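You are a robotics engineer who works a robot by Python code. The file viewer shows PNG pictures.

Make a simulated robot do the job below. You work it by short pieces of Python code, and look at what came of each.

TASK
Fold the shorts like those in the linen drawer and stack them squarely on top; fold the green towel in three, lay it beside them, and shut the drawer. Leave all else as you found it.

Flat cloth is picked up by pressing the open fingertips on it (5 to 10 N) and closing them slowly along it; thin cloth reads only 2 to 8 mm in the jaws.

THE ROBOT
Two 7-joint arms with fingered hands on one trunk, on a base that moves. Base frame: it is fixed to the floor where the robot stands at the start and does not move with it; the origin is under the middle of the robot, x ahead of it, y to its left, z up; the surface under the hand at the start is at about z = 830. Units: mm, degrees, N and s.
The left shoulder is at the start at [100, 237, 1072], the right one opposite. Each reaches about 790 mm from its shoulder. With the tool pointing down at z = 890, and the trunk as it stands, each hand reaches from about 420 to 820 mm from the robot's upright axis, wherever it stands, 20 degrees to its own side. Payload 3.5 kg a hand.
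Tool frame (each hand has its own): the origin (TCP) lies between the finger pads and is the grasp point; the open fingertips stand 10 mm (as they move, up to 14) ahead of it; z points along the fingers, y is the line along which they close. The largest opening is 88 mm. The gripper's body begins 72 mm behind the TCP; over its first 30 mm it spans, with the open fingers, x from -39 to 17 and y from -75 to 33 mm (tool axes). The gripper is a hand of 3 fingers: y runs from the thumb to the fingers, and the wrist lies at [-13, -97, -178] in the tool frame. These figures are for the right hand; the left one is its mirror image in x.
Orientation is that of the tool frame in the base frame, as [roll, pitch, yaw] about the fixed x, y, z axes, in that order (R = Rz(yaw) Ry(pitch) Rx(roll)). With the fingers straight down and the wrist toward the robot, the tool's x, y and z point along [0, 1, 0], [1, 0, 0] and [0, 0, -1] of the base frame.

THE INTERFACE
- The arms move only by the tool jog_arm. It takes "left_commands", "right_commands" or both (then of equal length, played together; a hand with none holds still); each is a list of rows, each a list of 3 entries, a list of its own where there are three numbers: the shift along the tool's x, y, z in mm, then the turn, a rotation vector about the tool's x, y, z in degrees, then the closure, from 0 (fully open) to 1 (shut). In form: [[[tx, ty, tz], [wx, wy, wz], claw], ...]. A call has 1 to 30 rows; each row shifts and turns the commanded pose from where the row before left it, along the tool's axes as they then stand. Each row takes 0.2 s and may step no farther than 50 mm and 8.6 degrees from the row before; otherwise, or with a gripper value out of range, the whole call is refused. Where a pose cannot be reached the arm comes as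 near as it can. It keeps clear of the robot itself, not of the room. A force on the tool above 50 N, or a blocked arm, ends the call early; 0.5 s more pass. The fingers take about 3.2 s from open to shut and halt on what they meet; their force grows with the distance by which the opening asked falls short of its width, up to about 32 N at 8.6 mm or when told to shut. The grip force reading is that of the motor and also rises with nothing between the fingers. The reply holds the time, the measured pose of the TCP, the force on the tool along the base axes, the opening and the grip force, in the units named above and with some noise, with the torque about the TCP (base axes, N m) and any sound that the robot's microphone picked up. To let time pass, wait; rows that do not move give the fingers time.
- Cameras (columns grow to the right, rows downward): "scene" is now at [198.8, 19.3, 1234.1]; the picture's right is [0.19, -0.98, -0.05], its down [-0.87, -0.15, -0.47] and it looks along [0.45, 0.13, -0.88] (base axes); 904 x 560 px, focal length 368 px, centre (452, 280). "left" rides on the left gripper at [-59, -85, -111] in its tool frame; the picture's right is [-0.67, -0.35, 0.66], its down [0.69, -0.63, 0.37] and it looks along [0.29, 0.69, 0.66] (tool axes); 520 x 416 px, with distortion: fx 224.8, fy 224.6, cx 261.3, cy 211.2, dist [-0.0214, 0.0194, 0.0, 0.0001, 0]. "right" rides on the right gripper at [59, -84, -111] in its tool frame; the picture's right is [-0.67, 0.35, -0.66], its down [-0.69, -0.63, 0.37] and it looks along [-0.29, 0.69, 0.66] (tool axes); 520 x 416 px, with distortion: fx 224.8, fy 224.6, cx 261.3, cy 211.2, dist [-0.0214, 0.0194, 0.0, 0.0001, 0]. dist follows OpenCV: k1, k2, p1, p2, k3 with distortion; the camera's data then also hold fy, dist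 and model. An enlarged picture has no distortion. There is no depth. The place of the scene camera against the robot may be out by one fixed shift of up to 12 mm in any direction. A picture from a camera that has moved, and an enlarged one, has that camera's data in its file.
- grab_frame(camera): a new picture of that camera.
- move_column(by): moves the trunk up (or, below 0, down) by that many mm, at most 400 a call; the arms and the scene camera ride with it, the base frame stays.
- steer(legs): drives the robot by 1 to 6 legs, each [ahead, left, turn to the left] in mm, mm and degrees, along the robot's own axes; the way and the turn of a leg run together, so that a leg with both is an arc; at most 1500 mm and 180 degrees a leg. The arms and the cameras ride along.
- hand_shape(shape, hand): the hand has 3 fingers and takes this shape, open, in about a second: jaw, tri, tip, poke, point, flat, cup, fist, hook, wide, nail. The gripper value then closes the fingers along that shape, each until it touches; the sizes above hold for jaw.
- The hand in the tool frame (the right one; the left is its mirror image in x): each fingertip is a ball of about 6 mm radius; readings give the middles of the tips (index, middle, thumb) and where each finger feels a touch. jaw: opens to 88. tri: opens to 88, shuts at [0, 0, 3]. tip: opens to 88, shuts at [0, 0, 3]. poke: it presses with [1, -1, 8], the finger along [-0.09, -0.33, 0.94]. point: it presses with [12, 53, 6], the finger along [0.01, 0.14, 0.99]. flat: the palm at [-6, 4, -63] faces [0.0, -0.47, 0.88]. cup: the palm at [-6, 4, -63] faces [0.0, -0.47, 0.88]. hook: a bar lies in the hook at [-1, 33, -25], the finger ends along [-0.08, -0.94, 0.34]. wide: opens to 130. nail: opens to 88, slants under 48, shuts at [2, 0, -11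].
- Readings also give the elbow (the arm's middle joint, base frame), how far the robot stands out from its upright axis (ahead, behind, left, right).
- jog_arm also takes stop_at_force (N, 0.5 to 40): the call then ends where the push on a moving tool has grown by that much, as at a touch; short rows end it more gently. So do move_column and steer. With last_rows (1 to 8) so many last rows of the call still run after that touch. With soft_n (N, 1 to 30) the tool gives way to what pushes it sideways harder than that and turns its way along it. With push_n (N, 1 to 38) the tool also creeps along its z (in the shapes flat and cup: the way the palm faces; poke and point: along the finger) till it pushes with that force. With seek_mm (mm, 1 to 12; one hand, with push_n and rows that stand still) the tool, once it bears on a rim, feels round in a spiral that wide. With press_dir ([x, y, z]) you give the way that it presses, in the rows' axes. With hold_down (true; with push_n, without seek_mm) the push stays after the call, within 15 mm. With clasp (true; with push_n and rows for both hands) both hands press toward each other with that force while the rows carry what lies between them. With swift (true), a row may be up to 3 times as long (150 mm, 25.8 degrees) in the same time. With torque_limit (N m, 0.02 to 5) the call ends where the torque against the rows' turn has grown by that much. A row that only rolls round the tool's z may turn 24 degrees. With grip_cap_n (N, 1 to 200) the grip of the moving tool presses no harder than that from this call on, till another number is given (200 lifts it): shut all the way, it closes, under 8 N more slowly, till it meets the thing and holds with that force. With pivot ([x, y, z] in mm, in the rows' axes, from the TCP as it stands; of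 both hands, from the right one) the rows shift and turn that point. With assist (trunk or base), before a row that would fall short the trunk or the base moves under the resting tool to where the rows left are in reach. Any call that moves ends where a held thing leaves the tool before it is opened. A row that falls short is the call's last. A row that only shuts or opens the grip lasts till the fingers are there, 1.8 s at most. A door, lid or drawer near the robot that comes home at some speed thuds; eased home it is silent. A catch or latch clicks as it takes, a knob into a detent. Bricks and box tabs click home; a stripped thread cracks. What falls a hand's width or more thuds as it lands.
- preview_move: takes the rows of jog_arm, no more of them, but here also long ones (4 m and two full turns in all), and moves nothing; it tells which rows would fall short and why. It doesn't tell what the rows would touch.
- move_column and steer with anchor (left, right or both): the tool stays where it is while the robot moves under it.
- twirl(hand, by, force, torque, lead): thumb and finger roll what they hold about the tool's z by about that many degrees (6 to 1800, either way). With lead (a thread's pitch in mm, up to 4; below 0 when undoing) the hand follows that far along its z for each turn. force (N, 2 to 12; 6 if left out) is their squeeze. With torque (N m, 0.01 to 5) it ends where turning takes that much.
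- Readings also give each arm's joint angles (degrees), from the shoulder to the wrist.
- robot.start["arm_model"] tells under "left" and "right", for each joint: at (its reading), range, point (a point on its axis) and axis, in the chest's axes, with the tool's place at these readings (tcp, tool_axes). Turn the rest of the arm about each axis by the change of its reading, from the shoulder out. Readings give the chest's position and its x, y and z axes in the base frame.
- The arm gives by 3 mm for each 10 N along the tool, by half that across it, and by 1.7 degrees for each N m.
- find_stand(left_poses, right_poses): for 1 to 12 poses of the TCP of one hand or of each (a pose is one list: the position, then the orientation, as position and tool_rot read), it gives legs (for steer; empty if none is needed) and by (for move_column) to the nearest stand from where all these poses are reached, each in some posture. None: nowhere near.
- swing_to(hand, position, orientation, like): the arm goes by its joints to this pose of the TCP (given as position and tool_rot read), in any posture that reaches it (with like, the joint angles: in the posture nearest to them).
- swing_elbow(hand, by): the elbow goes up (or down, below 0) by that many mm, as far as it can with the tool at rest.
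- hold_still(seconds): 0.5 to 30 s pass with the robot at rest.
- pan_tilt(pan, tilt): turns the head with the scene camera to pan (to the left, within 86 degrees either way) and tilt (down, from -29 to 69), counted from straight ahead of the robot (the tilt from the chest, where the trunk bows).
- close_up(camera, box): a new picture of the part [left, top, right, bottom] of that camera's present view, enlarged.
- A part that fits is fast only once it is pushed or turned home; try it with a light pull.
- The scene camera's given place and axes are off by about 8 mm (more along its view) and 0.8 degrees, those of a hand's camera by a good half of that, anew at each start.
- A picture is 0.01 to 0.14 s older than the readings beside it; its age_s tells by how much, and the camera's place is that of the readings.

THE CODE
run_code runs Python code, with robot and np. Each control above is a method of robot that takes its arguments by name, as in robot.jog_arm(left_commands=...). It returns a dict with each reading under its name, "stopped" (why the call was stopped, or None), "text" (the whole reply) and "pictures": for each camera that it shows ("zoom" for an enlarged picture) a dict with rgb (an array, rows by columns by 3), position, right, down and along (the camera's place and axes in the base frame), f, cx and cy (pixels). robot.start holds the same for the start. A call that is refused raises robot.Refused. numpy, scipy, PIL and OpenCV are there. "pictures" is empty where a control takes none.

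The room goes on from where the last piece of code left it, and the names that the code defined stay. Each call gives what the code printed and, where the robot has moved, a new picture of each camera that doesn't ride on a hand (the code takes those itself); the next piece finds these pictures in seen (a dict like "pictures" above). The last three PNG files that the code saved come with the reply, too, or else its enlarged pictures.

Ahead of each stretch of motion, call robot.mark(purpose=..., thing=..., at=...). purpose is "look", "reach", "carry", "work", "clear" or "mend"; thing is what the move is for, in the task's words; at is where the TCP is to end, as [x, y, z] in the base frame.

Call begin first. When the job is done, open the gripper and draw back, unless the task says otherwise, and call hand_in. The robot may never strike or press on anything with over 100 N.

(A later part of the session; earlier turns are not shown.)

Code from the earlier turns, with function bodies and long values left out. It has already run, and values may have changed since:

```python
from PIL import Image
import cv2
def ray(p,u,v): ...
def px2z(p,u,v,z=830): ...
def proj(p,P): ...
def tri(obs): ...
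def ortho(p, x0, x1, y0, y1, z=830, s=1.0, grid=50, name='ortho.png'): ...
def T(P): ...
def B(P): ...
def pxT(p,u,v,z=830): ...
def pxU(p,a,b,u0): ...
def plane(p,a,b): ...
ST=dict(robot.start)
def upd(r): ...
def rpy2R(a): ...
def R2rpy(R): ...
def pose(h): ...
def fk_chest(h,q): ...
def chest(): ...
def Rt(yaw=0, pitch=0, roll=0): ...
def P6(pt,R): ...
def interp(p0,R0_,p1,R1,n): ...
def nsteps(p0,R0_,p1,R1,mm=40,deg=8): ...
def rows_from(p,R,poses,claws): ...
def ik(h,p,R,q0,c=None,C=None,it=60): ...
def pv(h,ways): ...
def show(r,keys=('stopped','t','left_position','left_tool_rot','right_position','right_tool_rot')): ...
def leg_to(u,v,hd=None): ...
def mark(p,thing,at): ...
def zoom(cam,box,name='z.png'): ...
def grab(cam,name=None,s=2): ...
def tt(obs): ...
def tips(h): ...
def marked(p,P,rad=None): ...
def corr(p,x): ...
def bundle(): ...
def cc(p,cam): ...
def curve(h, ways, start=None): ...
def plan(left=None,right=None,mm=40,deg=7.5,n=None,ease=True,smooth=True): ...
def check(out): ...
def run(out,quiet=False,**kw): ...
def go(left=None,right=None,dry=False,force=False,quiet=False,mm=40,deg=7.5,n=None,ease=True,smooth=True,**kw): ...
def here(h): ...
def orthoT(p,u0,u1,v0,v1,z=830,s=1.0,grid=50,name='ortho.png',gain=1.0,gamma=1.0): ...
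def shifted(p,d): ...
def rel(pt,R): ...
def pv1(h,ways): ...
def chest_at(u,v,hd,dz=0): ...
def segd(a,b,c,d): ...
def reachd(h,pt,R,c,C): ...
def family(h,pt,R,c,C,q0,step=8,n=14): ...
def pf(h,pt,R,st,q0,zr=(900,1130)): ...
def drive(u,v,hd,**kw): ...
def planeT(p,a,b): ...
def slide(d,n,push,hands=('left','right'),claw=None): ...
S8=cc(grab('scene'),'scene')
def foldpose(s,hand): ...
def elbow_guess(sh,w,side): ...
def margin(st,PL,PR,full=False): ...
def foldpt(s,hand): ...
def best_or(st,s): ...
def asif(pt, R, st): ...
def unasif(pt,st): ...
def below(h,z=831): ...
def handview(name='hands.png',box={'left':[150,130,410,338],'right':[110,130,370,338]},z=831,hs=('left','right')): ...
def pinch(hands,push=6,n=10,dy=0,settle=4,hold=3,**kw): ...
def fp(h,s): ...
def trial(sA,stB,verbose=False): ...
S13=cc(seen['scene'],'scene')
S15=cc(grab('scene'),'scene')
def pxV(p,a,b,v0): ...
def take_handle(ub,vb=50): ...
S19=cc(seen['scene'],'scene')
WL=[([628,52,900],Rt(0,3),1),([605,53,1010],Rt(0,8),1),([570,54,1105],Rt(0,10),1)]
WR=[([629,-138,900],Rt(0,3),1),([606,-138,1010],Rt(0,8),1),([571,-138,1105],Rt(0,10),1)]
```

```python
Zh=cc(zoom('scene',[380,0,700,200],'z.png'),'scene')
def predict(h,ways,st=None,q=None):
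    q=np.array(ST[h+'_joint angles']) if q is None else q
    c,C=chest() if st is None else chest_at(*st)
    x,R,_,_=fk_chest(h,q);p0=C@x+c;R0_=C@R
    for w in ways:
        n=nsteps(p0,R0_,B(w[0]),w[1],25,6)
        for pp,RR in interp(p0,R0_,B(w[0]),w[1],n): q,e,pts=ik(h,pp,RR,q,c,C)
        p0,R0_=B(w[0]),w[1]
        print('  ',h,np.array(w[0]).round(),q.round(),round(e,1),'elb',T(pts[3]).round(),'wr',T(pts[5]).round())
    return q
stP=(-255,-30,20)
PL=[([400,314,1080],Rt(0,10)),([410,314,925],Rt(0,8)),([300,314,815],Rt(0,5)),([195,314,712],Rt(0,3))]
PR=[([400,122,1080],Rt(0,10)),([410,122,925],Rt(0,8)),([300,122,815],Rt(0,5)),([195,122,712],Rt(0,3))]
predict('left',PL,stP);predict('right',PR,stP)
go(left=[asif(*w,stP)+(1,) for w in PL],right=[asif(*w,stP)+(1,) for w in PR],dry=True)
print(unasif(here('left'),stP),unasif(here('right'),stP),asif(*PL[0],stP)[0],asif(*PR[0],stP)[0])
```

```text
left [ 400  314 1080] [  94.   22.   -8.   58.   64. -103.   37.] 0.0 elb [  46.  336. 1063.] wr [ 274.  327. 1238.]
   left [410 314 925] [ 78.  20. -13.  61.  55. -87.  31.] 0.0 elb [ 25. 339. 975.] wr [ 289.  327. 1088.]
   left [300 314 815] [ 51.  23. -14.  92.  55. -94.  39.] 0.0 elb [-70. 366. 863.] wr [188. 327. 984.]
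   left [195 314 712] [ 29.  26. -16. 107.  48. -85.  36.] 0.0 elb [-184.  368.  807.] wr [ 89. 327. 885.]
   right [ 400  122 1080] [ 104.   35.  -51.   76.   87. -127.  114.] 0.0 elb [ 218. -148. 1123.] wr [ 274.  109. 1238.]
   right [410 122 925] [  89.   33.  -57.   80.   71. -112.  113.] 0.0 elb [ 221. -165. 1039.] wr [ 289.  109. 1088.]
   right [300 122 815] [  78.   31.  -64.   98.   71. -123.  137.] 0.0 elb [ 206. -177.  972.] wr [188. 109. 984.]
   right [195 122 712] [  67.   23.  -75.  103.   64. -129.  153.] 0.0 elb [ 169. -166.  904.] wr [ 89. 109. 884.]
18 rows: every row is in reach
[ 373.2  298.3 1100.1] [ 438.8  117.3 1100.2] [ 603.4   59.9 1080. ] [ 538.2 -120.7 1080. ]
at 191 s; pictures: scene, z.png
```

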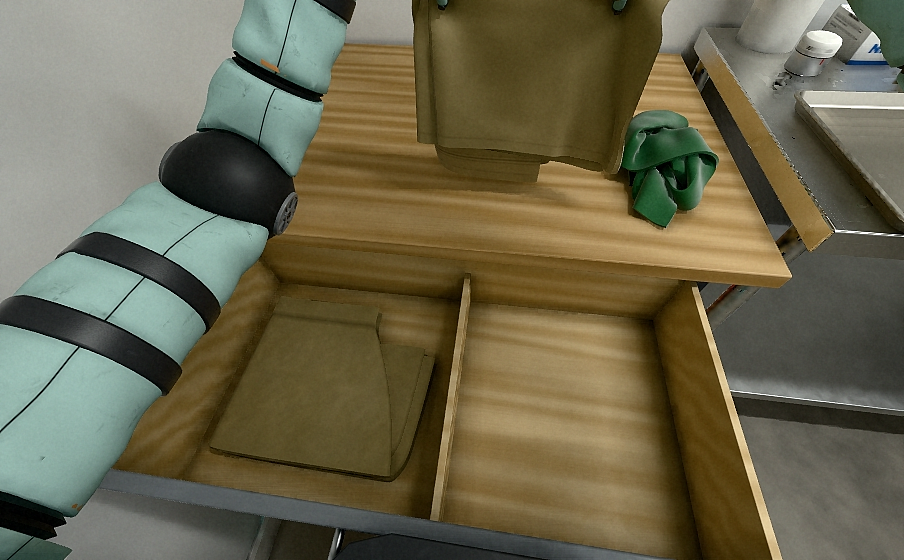

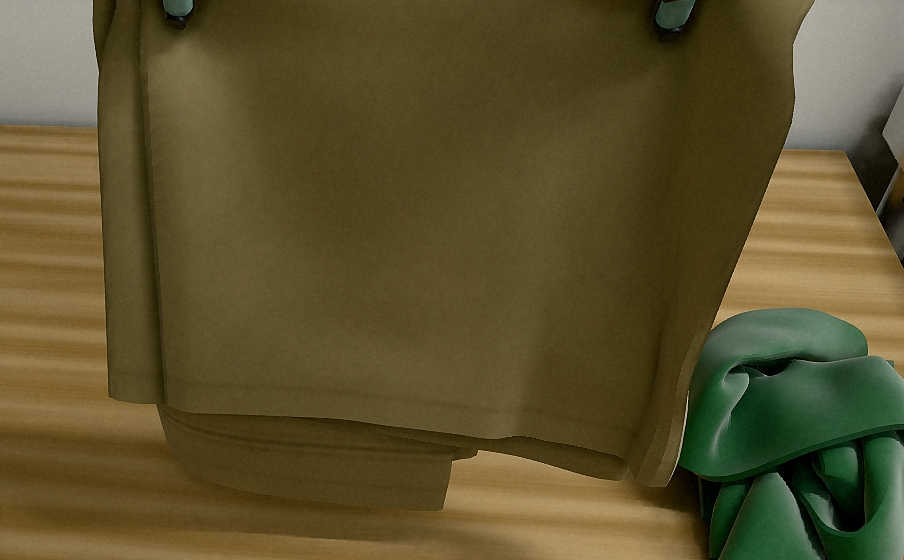

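```python
mark('carry','shorts',[405,310,945])
r=drive(*stP)
upd(robot.pan_tilt(pan=8,tilt=46))
go(left=[([392,306,1060],Rt(0,9),1),([398,308,950],Rt(0,8),1)],right=[([398,114,1060],Rt(0,9),1),([398,116,950],Rt(0,8),1)],mm=18)
S22=cc(grab('scene'),'scene')
Zh=cc(zoom('scene',[300,100,640,330],'z.png'),'scene')
HV=handview(z=None,box={'left':[0,0,520,416],'right':[0,0,520,416]})
```

```text
stopped: None t 193.5
  left T [ 371.7  300.9 1098.9] rot [170.6  -0.3 120.1] F [ 0.9 -1.9 -0.4] gap 5.5 gf 32.0 q [  94.2   18.4   -9.7   68.7   58.  -123.7   67.9] elb [  49.2  318.3 1058. ]
  right T [ 438.6  120.4 1099.3] rot [170.6  -0.2 120. ] F [-2.2  3.1 -1.5] gap 5.7 gf 32.0 q [ 102.6   38.2  -43.2   70.1   81.8 -107.2   78.3] elb [ 221.3 -167.1 1122. ]
  robot [-251.2  -32.8] 30.5 chest [-210.1  -14.2 1073. ] 13.8 [-155.0, 299.0] [740.0, 260.0, 300.0, 370.0]
stopped: None t 198.9
  left T [398.3 308.  949.9] rot [171.6   0.2 100.2] F [-0.4 -0.9 -0.2] gap 1.5 gf 31.6 q [ 78.2  19.6 -12.2  67.3  57.1 -94.3  36. ] elb [ 20.9 341.6 975. ]
  right T [397.8 116.1 949.6] rot [171.7  -0.2 100.1] F [ 0.6  2.9 -0.3] gap 5.7 gf 32.1 q [  90.7   36.6  -55.4   86.1   76.9 -119.2  118.2] elb [ 223.8 -175.7 1052. ]
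  robot [-251.1  -32.8] 30.5 chest [-209.9  -14.  1073. ] 13.8 [-155.0, 299.0] [770.0, 260.0, 320.0, 370.0]
at 200 s; pictures: scene, z.png, hands.png
```

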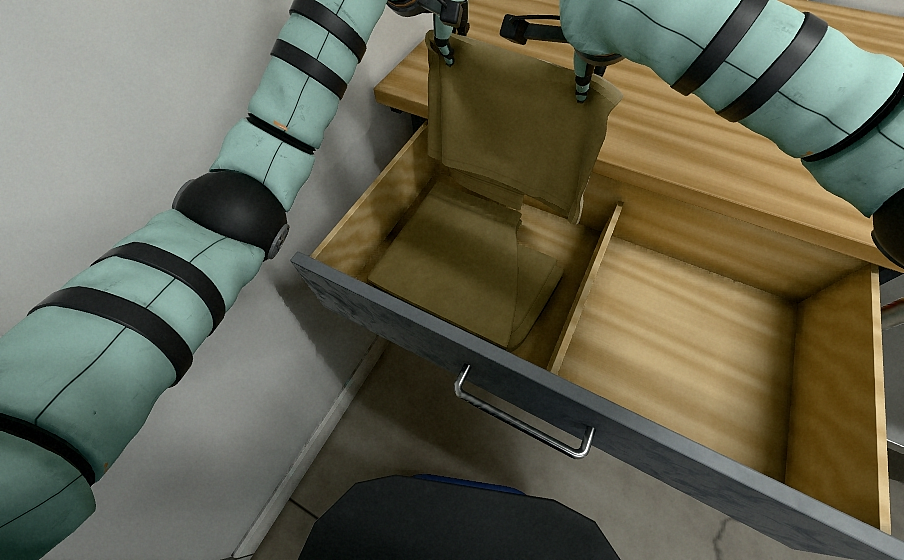

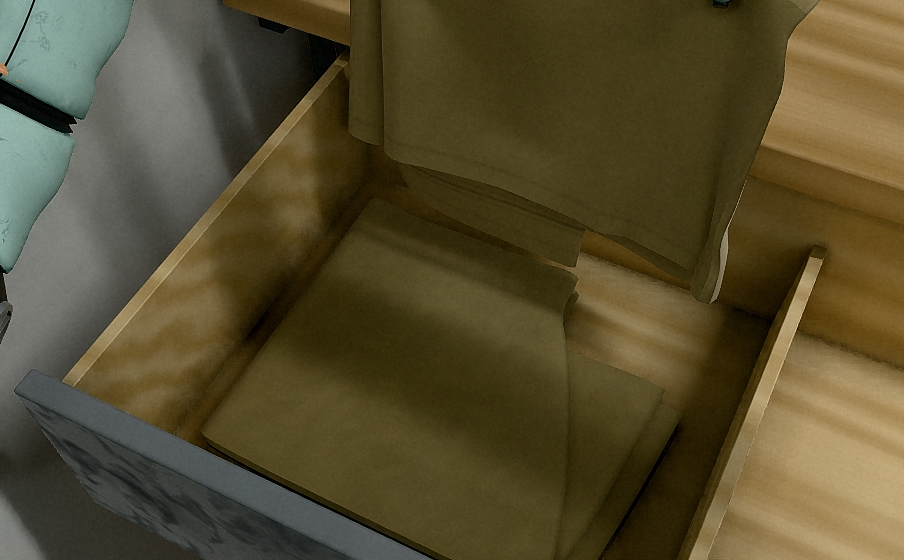

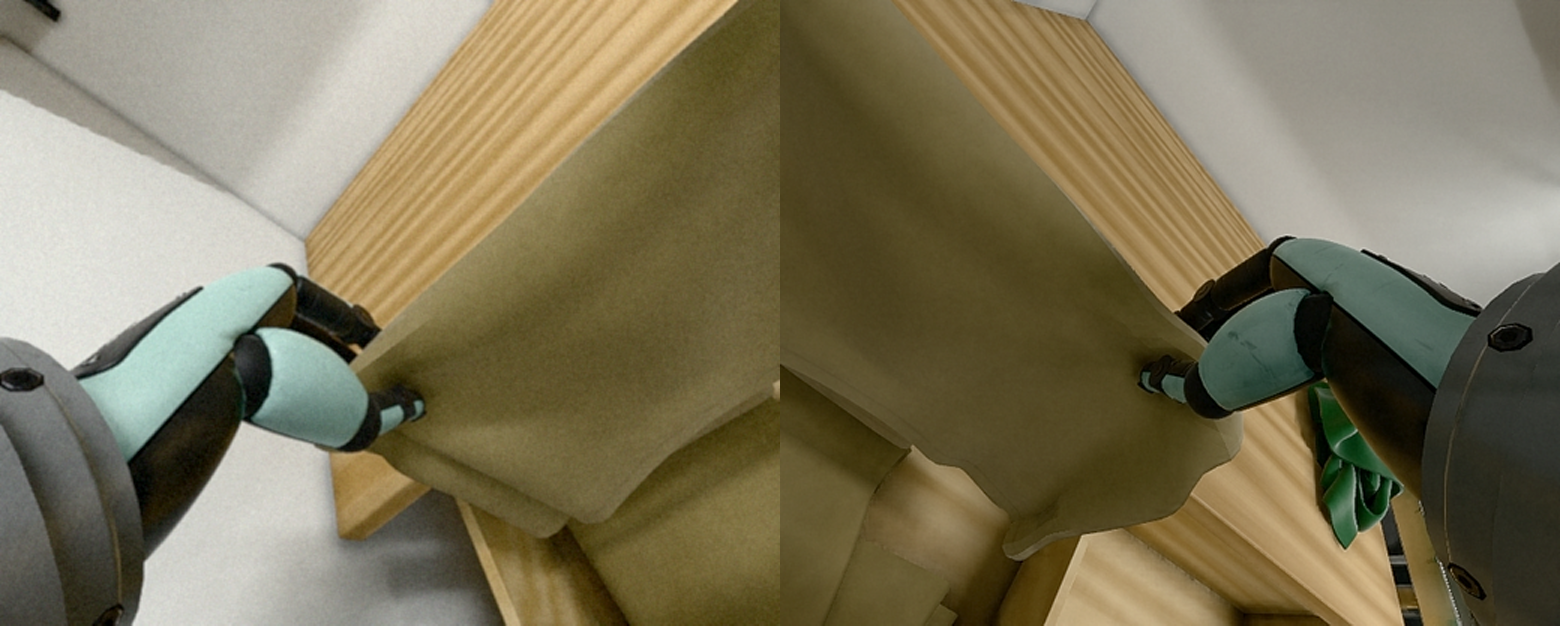

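```python
for u0 in(395,405,415): print(u0,'waistR',pxU(Zh,577,266,u0),'waistL',pxU(Zh,402,183,u0),'hemL',pxU(Zh,349,137,u0-10),'hemL2',pxU(Zh,386,156,u0-10),'hemR',pxU(Zh,712,302,u0-40))
print('pile',pxT(Zh,372,197,680),pxT(Zh,577,274,679),pxT(Zh,201,432,680))
print('hem R');tt([(Zh,712,302),(HV['right'],(1012-780)/1.5,558/1.5)])
print('hem L');tt([(Zh,349,137),(HV['left'],548/1.5,538/1.5)]);tt([(Zh,386,156),(HV['left'],600/1.5,523/1.5)])
print(ST['left_fingertips'],ST['right_fingertips'])
Zi=cc(zoom('scene',[400,0,640,130],None),'scene');Image.fromarray(np.clip(255*(Zi['rgb']/255*1.5)**0.8,0,255).astype(np.uint8)).save('z.png')
```

```text
395 waistR [395.  164.9 703.6] waistL [395.  318.8 722.4] hemL [385.  358.5 761.2] hemL2 [385.  326.2 755.7] hemR [355.   59.7 764.2]
405 waistR [405.  167.4 692. ] waistL [405.  324.7 711.2] hemL [395.  365.4 750.6] hemL2 [395.  332.3 744.9] hemR [365.   60.  752.9]
415 waistR [415.  169.9 680.3] waistL [415.  330.5 700. ] hemL [405.  372.2 740. ] hemL2 [405.  338.4 734.2] hemR [375.   60.2 741.5]
pile [406.5 356.  680. ] [408.4 166.9 679. ] [145. 352. 680.]
hem R
[358.5  61.9 757.8] [2.7 2.7]
hem L
[369.8 346.2 777.7] [1.6 1.6]
[361.2 309.6 781.9] [1.7 1.7]
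[[-4.3, 8.2, 2.8], [12.5, 6.8, 2.4], [-0.5, -7.1, 2.6]] [[5.1, 10.8, 3.3], [-7.0, 8.9, 3.4], [1.8, -6.1, 1.2]]
at 200 s; pictures: z.png
```

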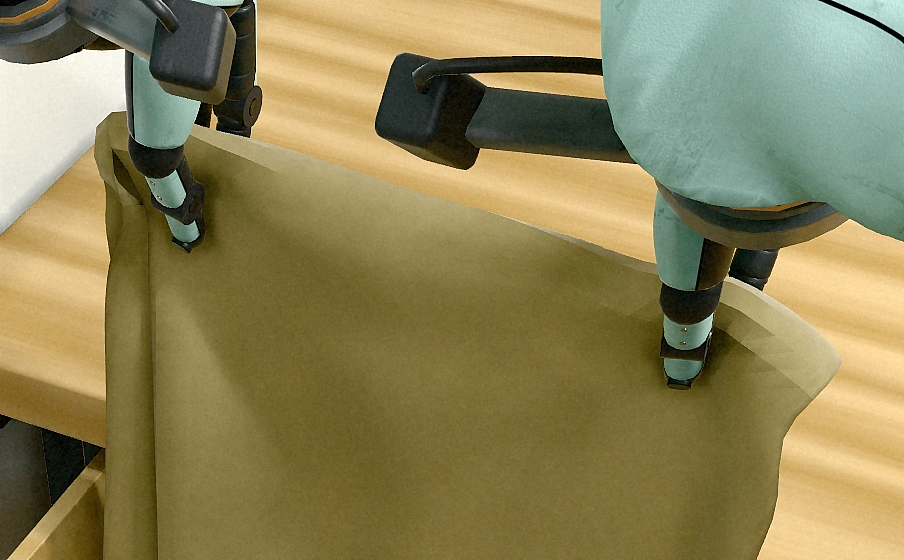

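```python
print('front top');tt([(S22,296,253),(S19,156,292)]);tt([(S22,291,260),(S19,151,299)])
mark('carry','shorts',[417,308,872])
go(left=[([416,307,925],Rt(0,14),1),([417,306,872],Rt(0,18),1)],right=[([416,115,925],Rt(0,14),1),([417,114,876],Rt(0,18),1)],mm=12)
Zh=cc(zoom('scene',[340,60,660,300],None),'scene');Image.fromarray(np.clip(255*(Zh['rgb']/255*1.5)**0.8,0,255).astype(np.uint8)).save('z.png')
HV=handview(z=None,box={'left':[0,0,520,416],'right':[0,0,520,416]})
```

```text
front top
[ 85.1 400.6 803.6] [1.1 1.1]
[ 70.9 396.5 807. ] [0.8 0.8]
stopped: None t 202.5
  left T [416.5 306.2 871.5] rot [162.3   0.1 100.1] F [ 0.8 -2.  -1.1] gap 1.1 gf 32.3 q [ 67.8  18.4 -16.   68.2  44.5 -69.8  28.1] elb [ -5.6 341.2 922. ]
  right T [416.3 114.  876.5] rot [162.3   0.1 100.1] F [ 0.6  3.3 -0.6] gap 5.5 gf 31.9 q [  83.    35.3  -61.9   86.7   55.7 -108.2  119. ] elb [ 217.3 -183.7 1007. ]
  robot [-251.1  -32.8] 30.5 chest [-210.2  -14.2 1073. ] 13.8 [-155.0, 299.0] [780.0, 260.0, 330.0, 380.0]
at 203 s; pictures: scene, z.png, hands.png
```

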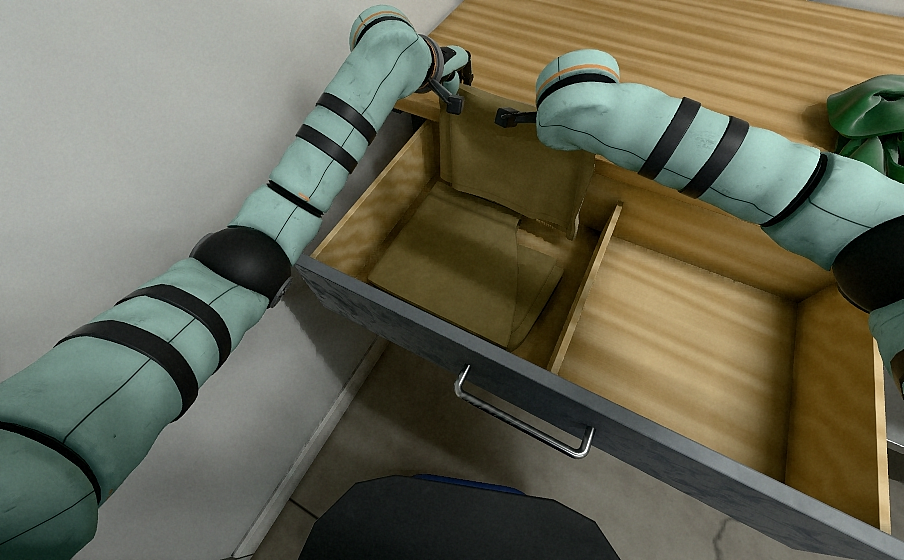

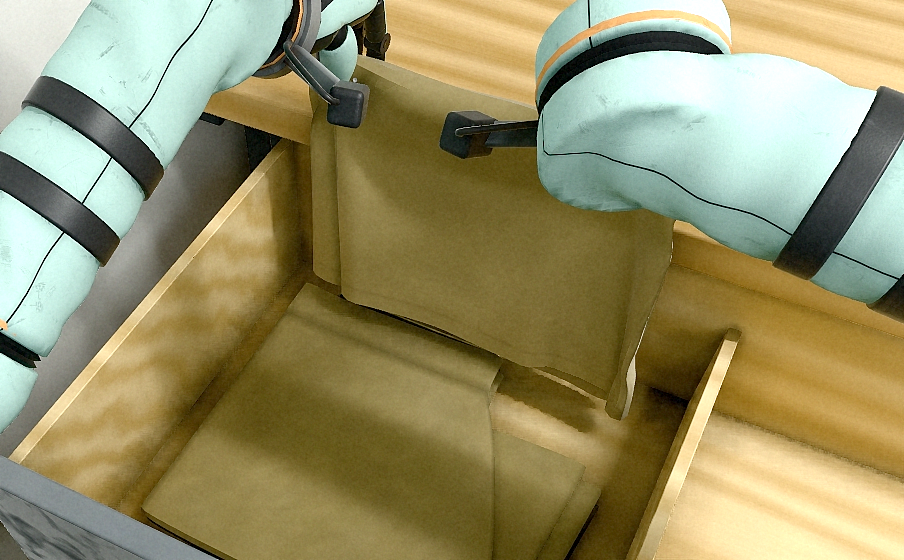

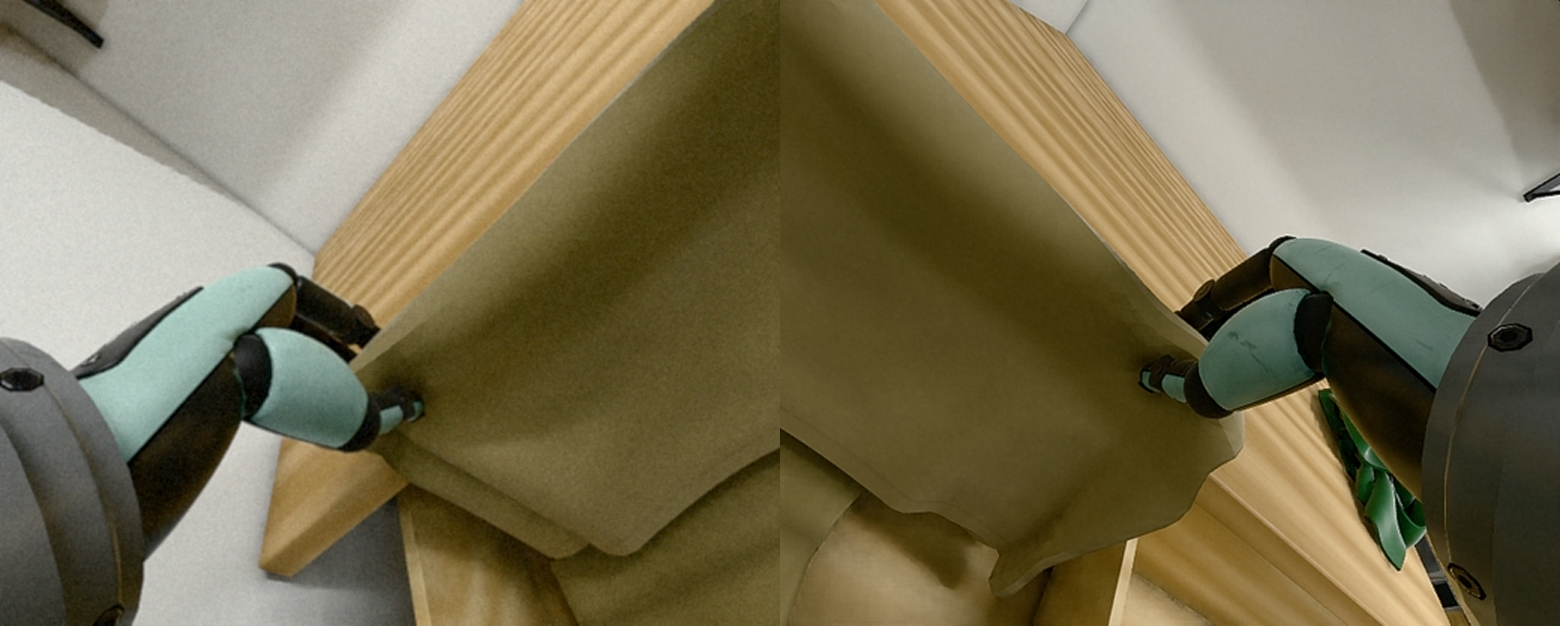

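```python
mark('carry','shorts',[205,311,733])
path=[(393,852,18),(345,826,16),(285,790,11),(240,757,5),(205,733,0)]
vl=[306,307,309,310,311]
go(left=[([u,v,z],Rt(0,p_),1) for (u,z,p_),v in zip(path,vl)],right=[([u,v-192,z+2],Rt(0,p_),1) for (u,z,p_),v in zip(path,vl)],mm=17)
S23=cc(grab('scene'),'scene')
Zh=cc(zoom('scene',[320,140,660,380],None),'scene');Image.fromarray(np.clip(255*(Zh['rgb']/255*1.5)**0.8,0,255).astype(np.uint8)).save('z.png')
HV=handview(z=None,box={'left':[0,0,520,416],'right':[0,0,520,416]})
```

```text
stopped: None t 207.2
  left T [203.8 312.  733.9] rot [180.   -0.2  99.7] F [ 1.6 -3.7 -1.2] gap 1.1 gf 32.6 q [ 33.9  26.  -16.6 106.4  53.  -94.   40.4] elb [-161.6  371.9  816. ]
  right T [204.4 119.4 734.3] rot [179.7   0.3 100.1] F [1.9 3.7 0.6] gap 3.8 gf 32.6 q [  63.9   23.7  -66.1  105.2   67.9 -134.7  149.3] elb [ 164.1 -174.3  895. ]
  robot [-251.1  -32.8] 30.5 chest [-211.7  -14.  1073.3] 13.7 [-155.0, 299.0] [590.0, 260.0, 420.0, 330.0]
at 208 s; pictures: scene, z.png, hands.png
```

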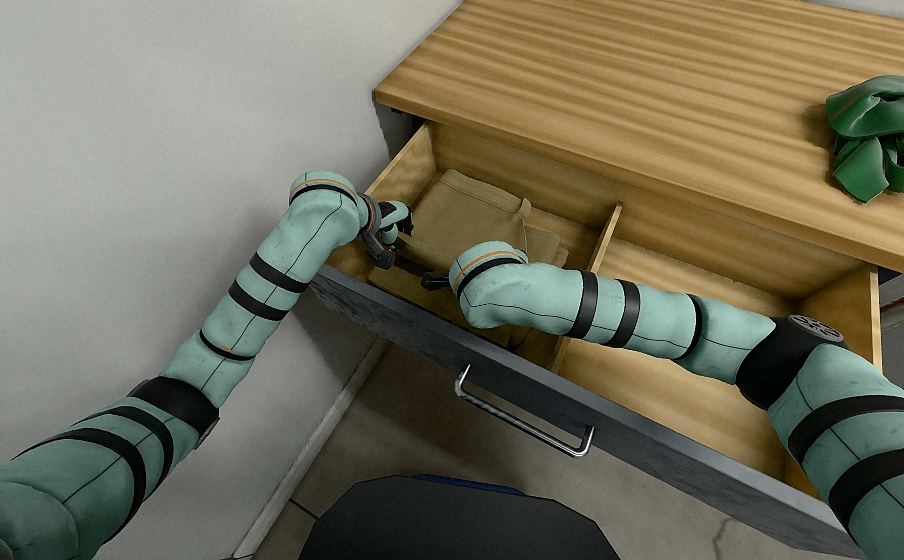

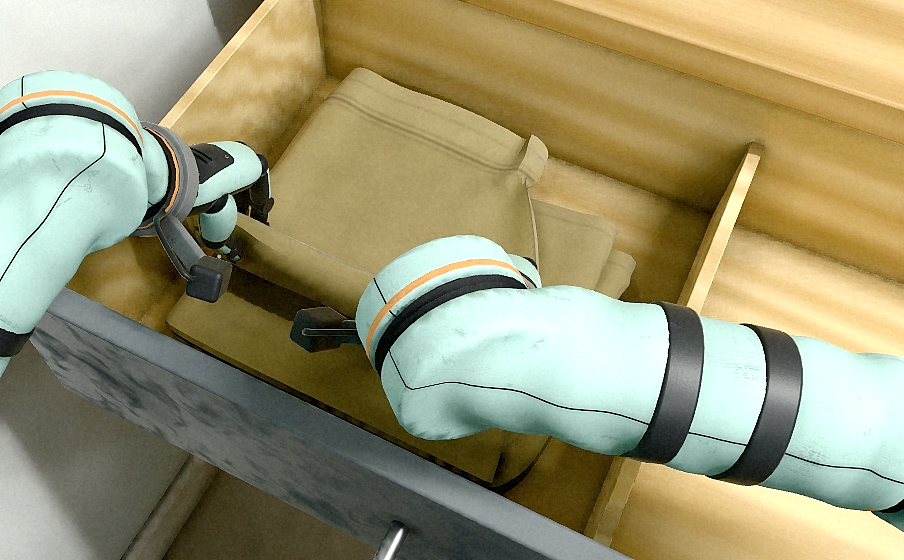

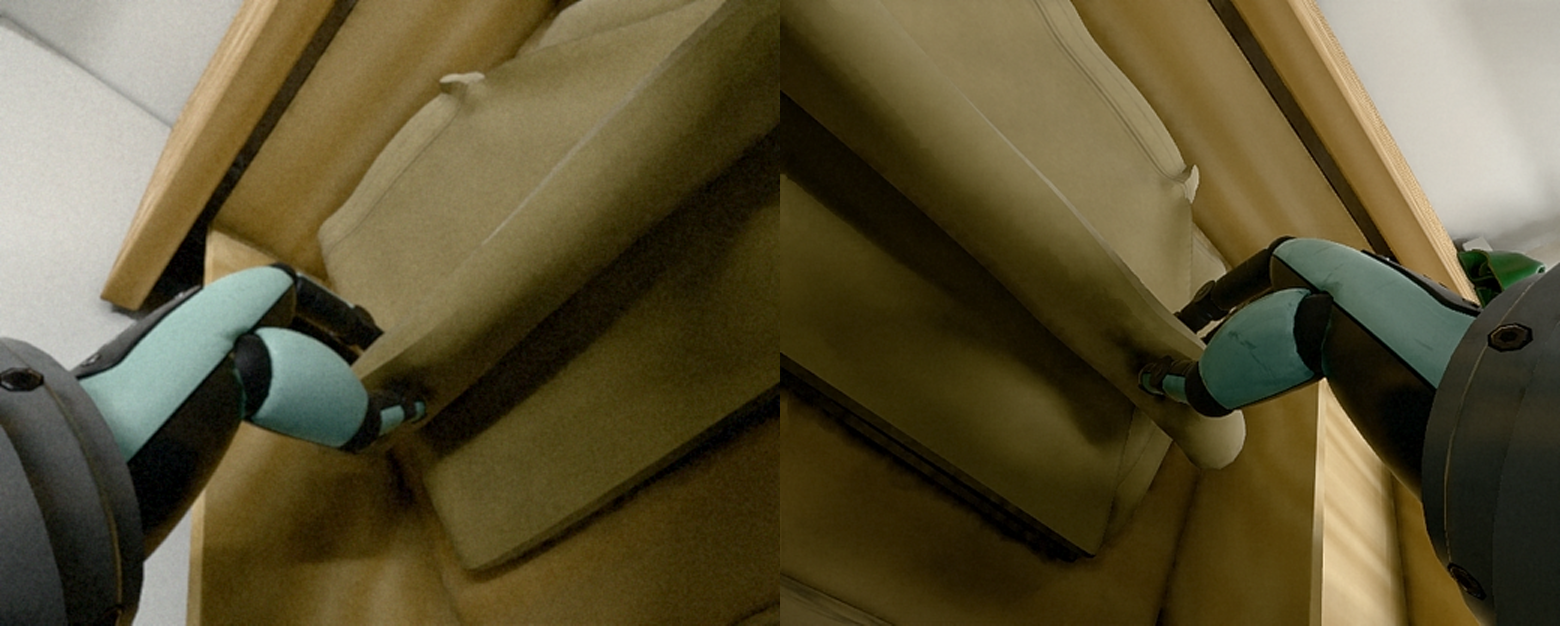

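```python
print('curl');tt([(Zh,532,135),(HV['right'],(1197-780)/1.5,166/1.5),(HV['left'],441/1.5,80/1.5)])
print('waistL');tt([(Zh,358,68),(HV['left'],318/1.5,238/1.5)])
print('waist mid',pxT(Zh,450,103,692),pxT(Zh,450,103,700),'hem1',pxT(Zh,618,225,682),'hem2',pxT(Zh,636,262,678),'left edge',pxT(Zh,275,165,700))
im=orthoT(Zh,100,470,0,420,z=692,s=2,gain=1.5,gamma=0.8,name=None)
def outline(im,u1,v1,s,pts,col=(255,0,0)):
    P=np.array([[(v1-v)*s,(u1-u)*s] for u,v in pts],np.int32);cv2.polylines(im,[P],True,col,1);return im
PILE=[(146,354),(407,354),(408,165),(343,140),(343,68),(331,50),(190,58),(147,81)]
Image.fromarray(outline(im,470,420,2,PILE)).save('ortho.png')
```

```text
curl
[417.3 168.9 711.3] [0.7 1.7 1.3]
waistL
[428.3 338.5 702.9] [1. 1.]
waist mid [436.8 251.4 692. ] [429.5 248.5 700. ] hem1 [386.6  77.9 682. ] hem2 [362.1  53.2 678. ] left edge [301.8 346.7 700. ]
at 208 s; pictures: ortho.png
```

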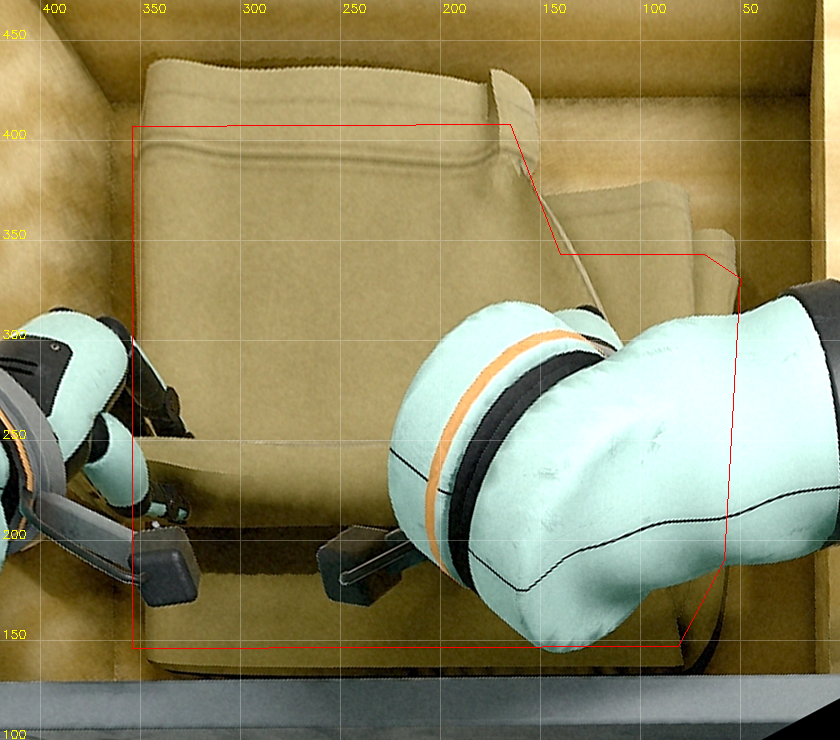

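```python
mark('carry','shorts',[182,317,716])
go(left=[([182,317,716],Rt(0,-3),1)],right=[([183,125,716],Rt(0,-3),1)],mm=6)
mark('clear','shorts',[174,317,722])
go(left=[([174,317,722],Rt(0,-7),0.62)],right=[([175,125,722],Rt(0,-7),0.62)],n=8,ease=False)
Zh=cc(zoom('scene',[320,140,660,380],None),'scene');Image.fromarray(np.clip(255*(Zh['rgb']/255*1.5)**0.8,0,255).astype(np.uint8)).save('z.png')
HV=handview(z=None,box={'left':[0,0,520,416],'right':[0,0,520,416]})
```

```text
stopped: None t 209.8
  left T [182.3 316.6 716.3] rot [-177.5    0.1  100. ] F [ 1.5 -2.8  1. ] gap 1.1 gf 32.3 q [ 30.8  27.1 -16.5 107.5  53.9 -94.5  40.5] elb [-179.5  374.   812. ]
  right T [183.7 124.3 716.6] rot [-177.     0.1  100. ] F [ 2.3  2.3 -0.1] gap 3.6 gf 32.2 q [  62.1   21.7  -66.8  104.    67.9 -133.3  149.6] elb [ 155.8 -169.8  885. ]
  robot [-251.1  -32.8] 30.5 chest [-211.7  -14.2 1073.3] 13.7 [-155.0, 299.0] [580.0, 260.0, 420.0, 330.0]
stopped: None t 212.5
  left T [174.5 318.1 721.5] rot [-172.4    0.1  100.3] F [0.9 0.3 0. ] gap 36.1 gf 0.0 q [  33.1   27.3  -16.4  106.9   59.6 -103.2   44.9] elb [-167.8  377.   817. ]
  right T [176.8 125.5 721.2] rot [-173.    -0.3  100.1] F [-0.3  1.2 -0.6] gap 35.5 gf 0.0 q [  62.9   22.2  -65.4  104.5   72.3 -132.6  149.3] elb [ 158.7 -170.3  889. ]
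  robot [-251.1  -32.8] 30.5 chest [-211.9  -14.1 1073.2] 13.7 [-155.0, 299.0] [580.0, 260.0, 420.0, 330.0]
at 213 s; pictures: scene, z.png, hands.png
```

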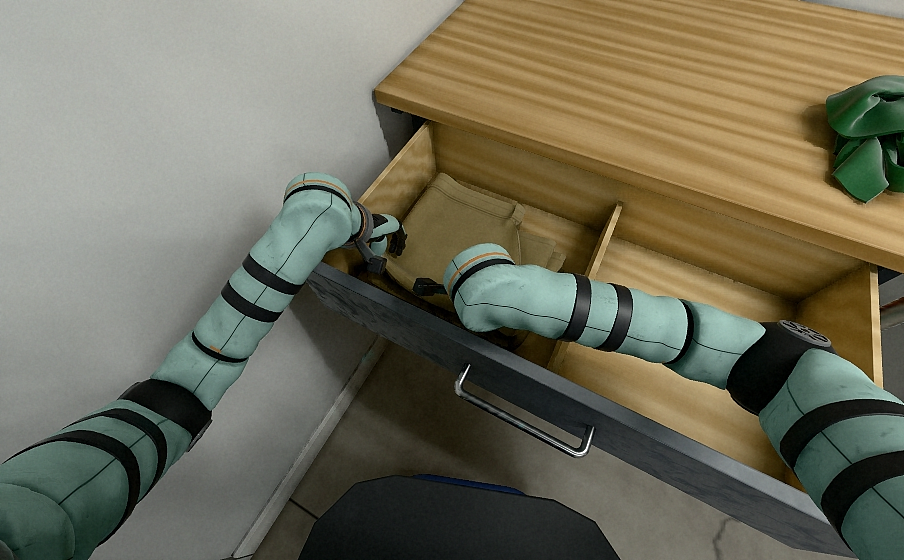

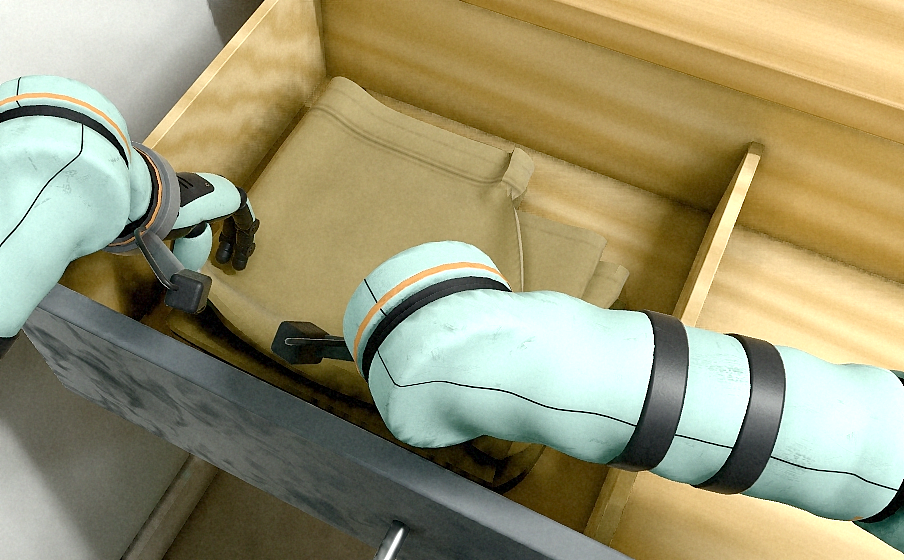

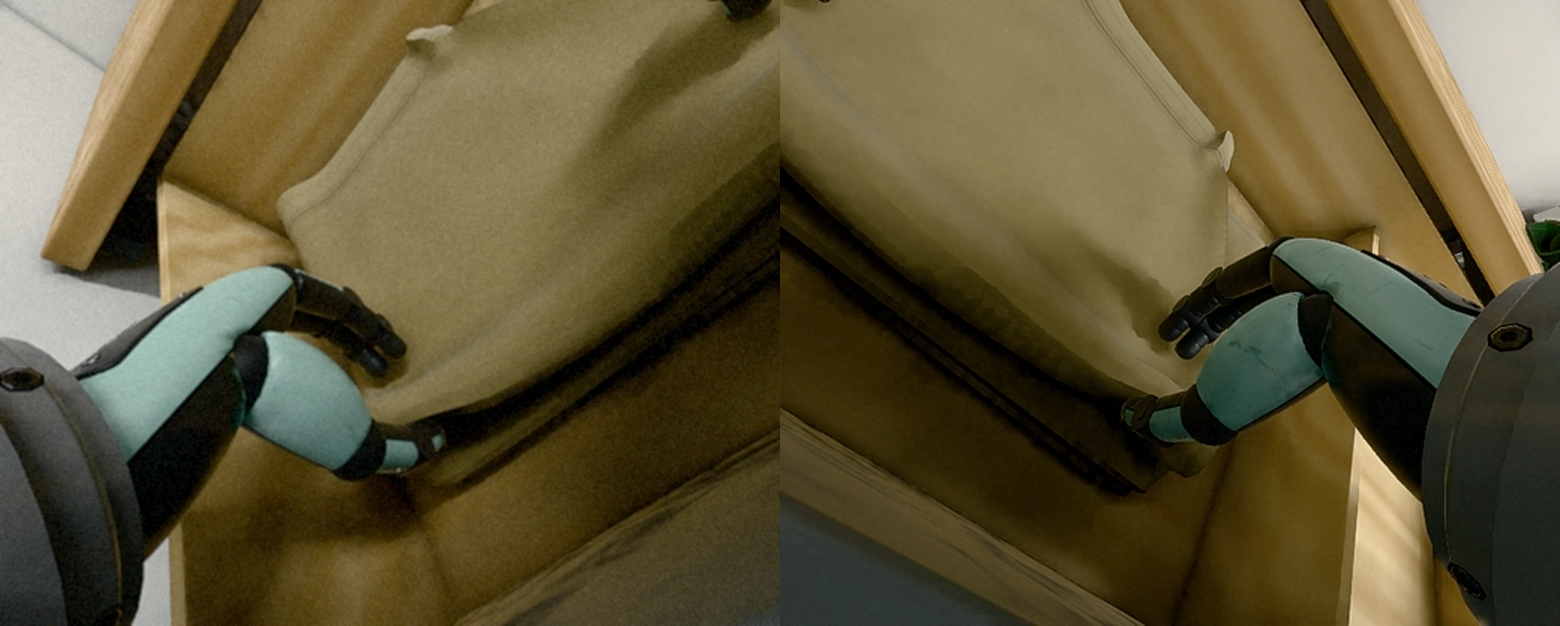

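```python
mark('clear','shorts',[240,-100,900])
go(left=[([172,317,760],Rt(0,-7),0.5),([185,315,830],Rt(0,-3),0.5),([300,330,930],Rt(5,5),0.5)],right=[([173,125,760],Rt(0,-7),0.5),([190,100,835],Rt(0,-3),0.5),([290,-80,900],Rt(10,0),0.5)],mm=22)
S24=cc(grab('scene'),'scene')
Zh=cc(zoom('scene',[320,140,660,380],None),'scene');Image.fromarray(np.clip(255*(Zh['rgb']/255*1.5)**0.8,0,255).astype(np.uint8)).save('z.png')
Image.fromarray(outline(orthoT(Zh,100,470,0,420,z=692,s=2,gain=1.5,gamma=0.8,name=None),470,420,2,PILE)).save('ortho.png')
```

```text
stopped: None t 217.5
  left T [300.6 328.5 930. ] rot [175.1  -0.3 105.1] F [-0.2  0.3 -0.1] gap 43.7 gf 0.1 q [  64.1   27.6  -12.4   94.7   68.1 -114.    55.7] elb [-34.1 386.9 924. ]
  right T [289.1 -80.4 900. ] rot [-179.8   -0.1  110. ] F [-0.1  1.5  1.2] gap 43.7 gf 0.1 q [  60.7   72.9  -38.5  132.1   88.7 -112.4  113.6] elb [ 166. -393. 1034.]
  robot [-251.1  -32.8] 30.5 chest [-211.3  -15.2 1073.6] 13.7 [-155.0, 299.0] [700.0, 260.0, 380.0, 550.0]
at 218 s; pictures: scene, z.png, ortho.png
```

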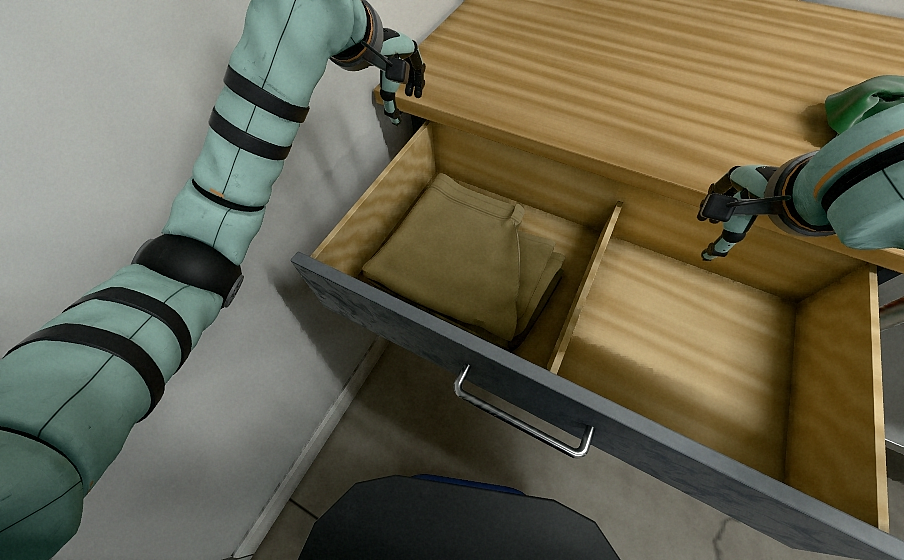

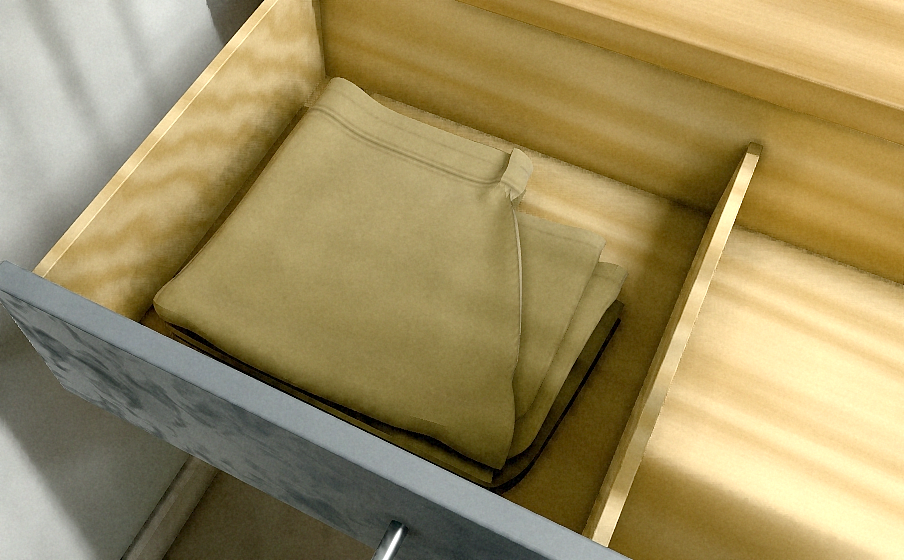

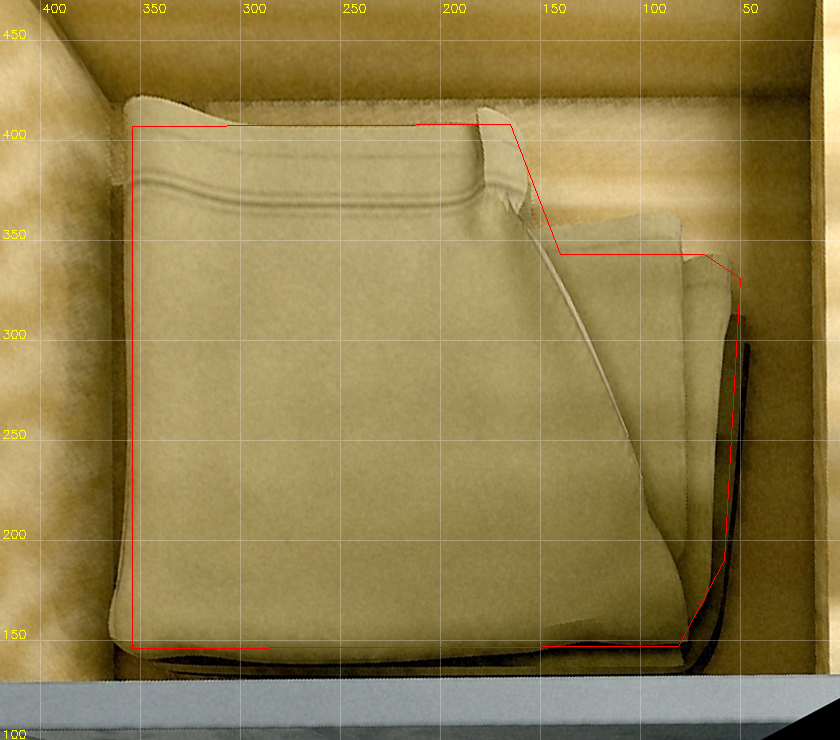

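```python
R7=cc(grab('right'),'right')
uv,_=proj(R7,B([[660,-290,860]]));print(uv);a,b=uv[0]
Zt1=cc(zoom('right',[a-60,b-55,a+60,b+45],None),'right');Image.fromarray(cv2.resize(np.clip(255*(Zt1['rgb']/255*1.4)**0.8,0,255).astype(np.uint8),None,fx=1.8,fy=1.8,interpolation=cv2.INTER_CUBIC)).save('z.png')
L8=cc(grab('left','left.png'),'left')
ims=[]
for p in(S8,S15,S13):
    ims.append(orthoT(p,480,880,-450,-150,z=850,s=1.6,gain=1.3,gamma=0.8,name=None))
Image.fromarray(np.hstack(ims)).save('ortho.png')
```

```text
[[385.1 218.5]]
at 218 s; pictures: z.png, left.png, ortho.png
```

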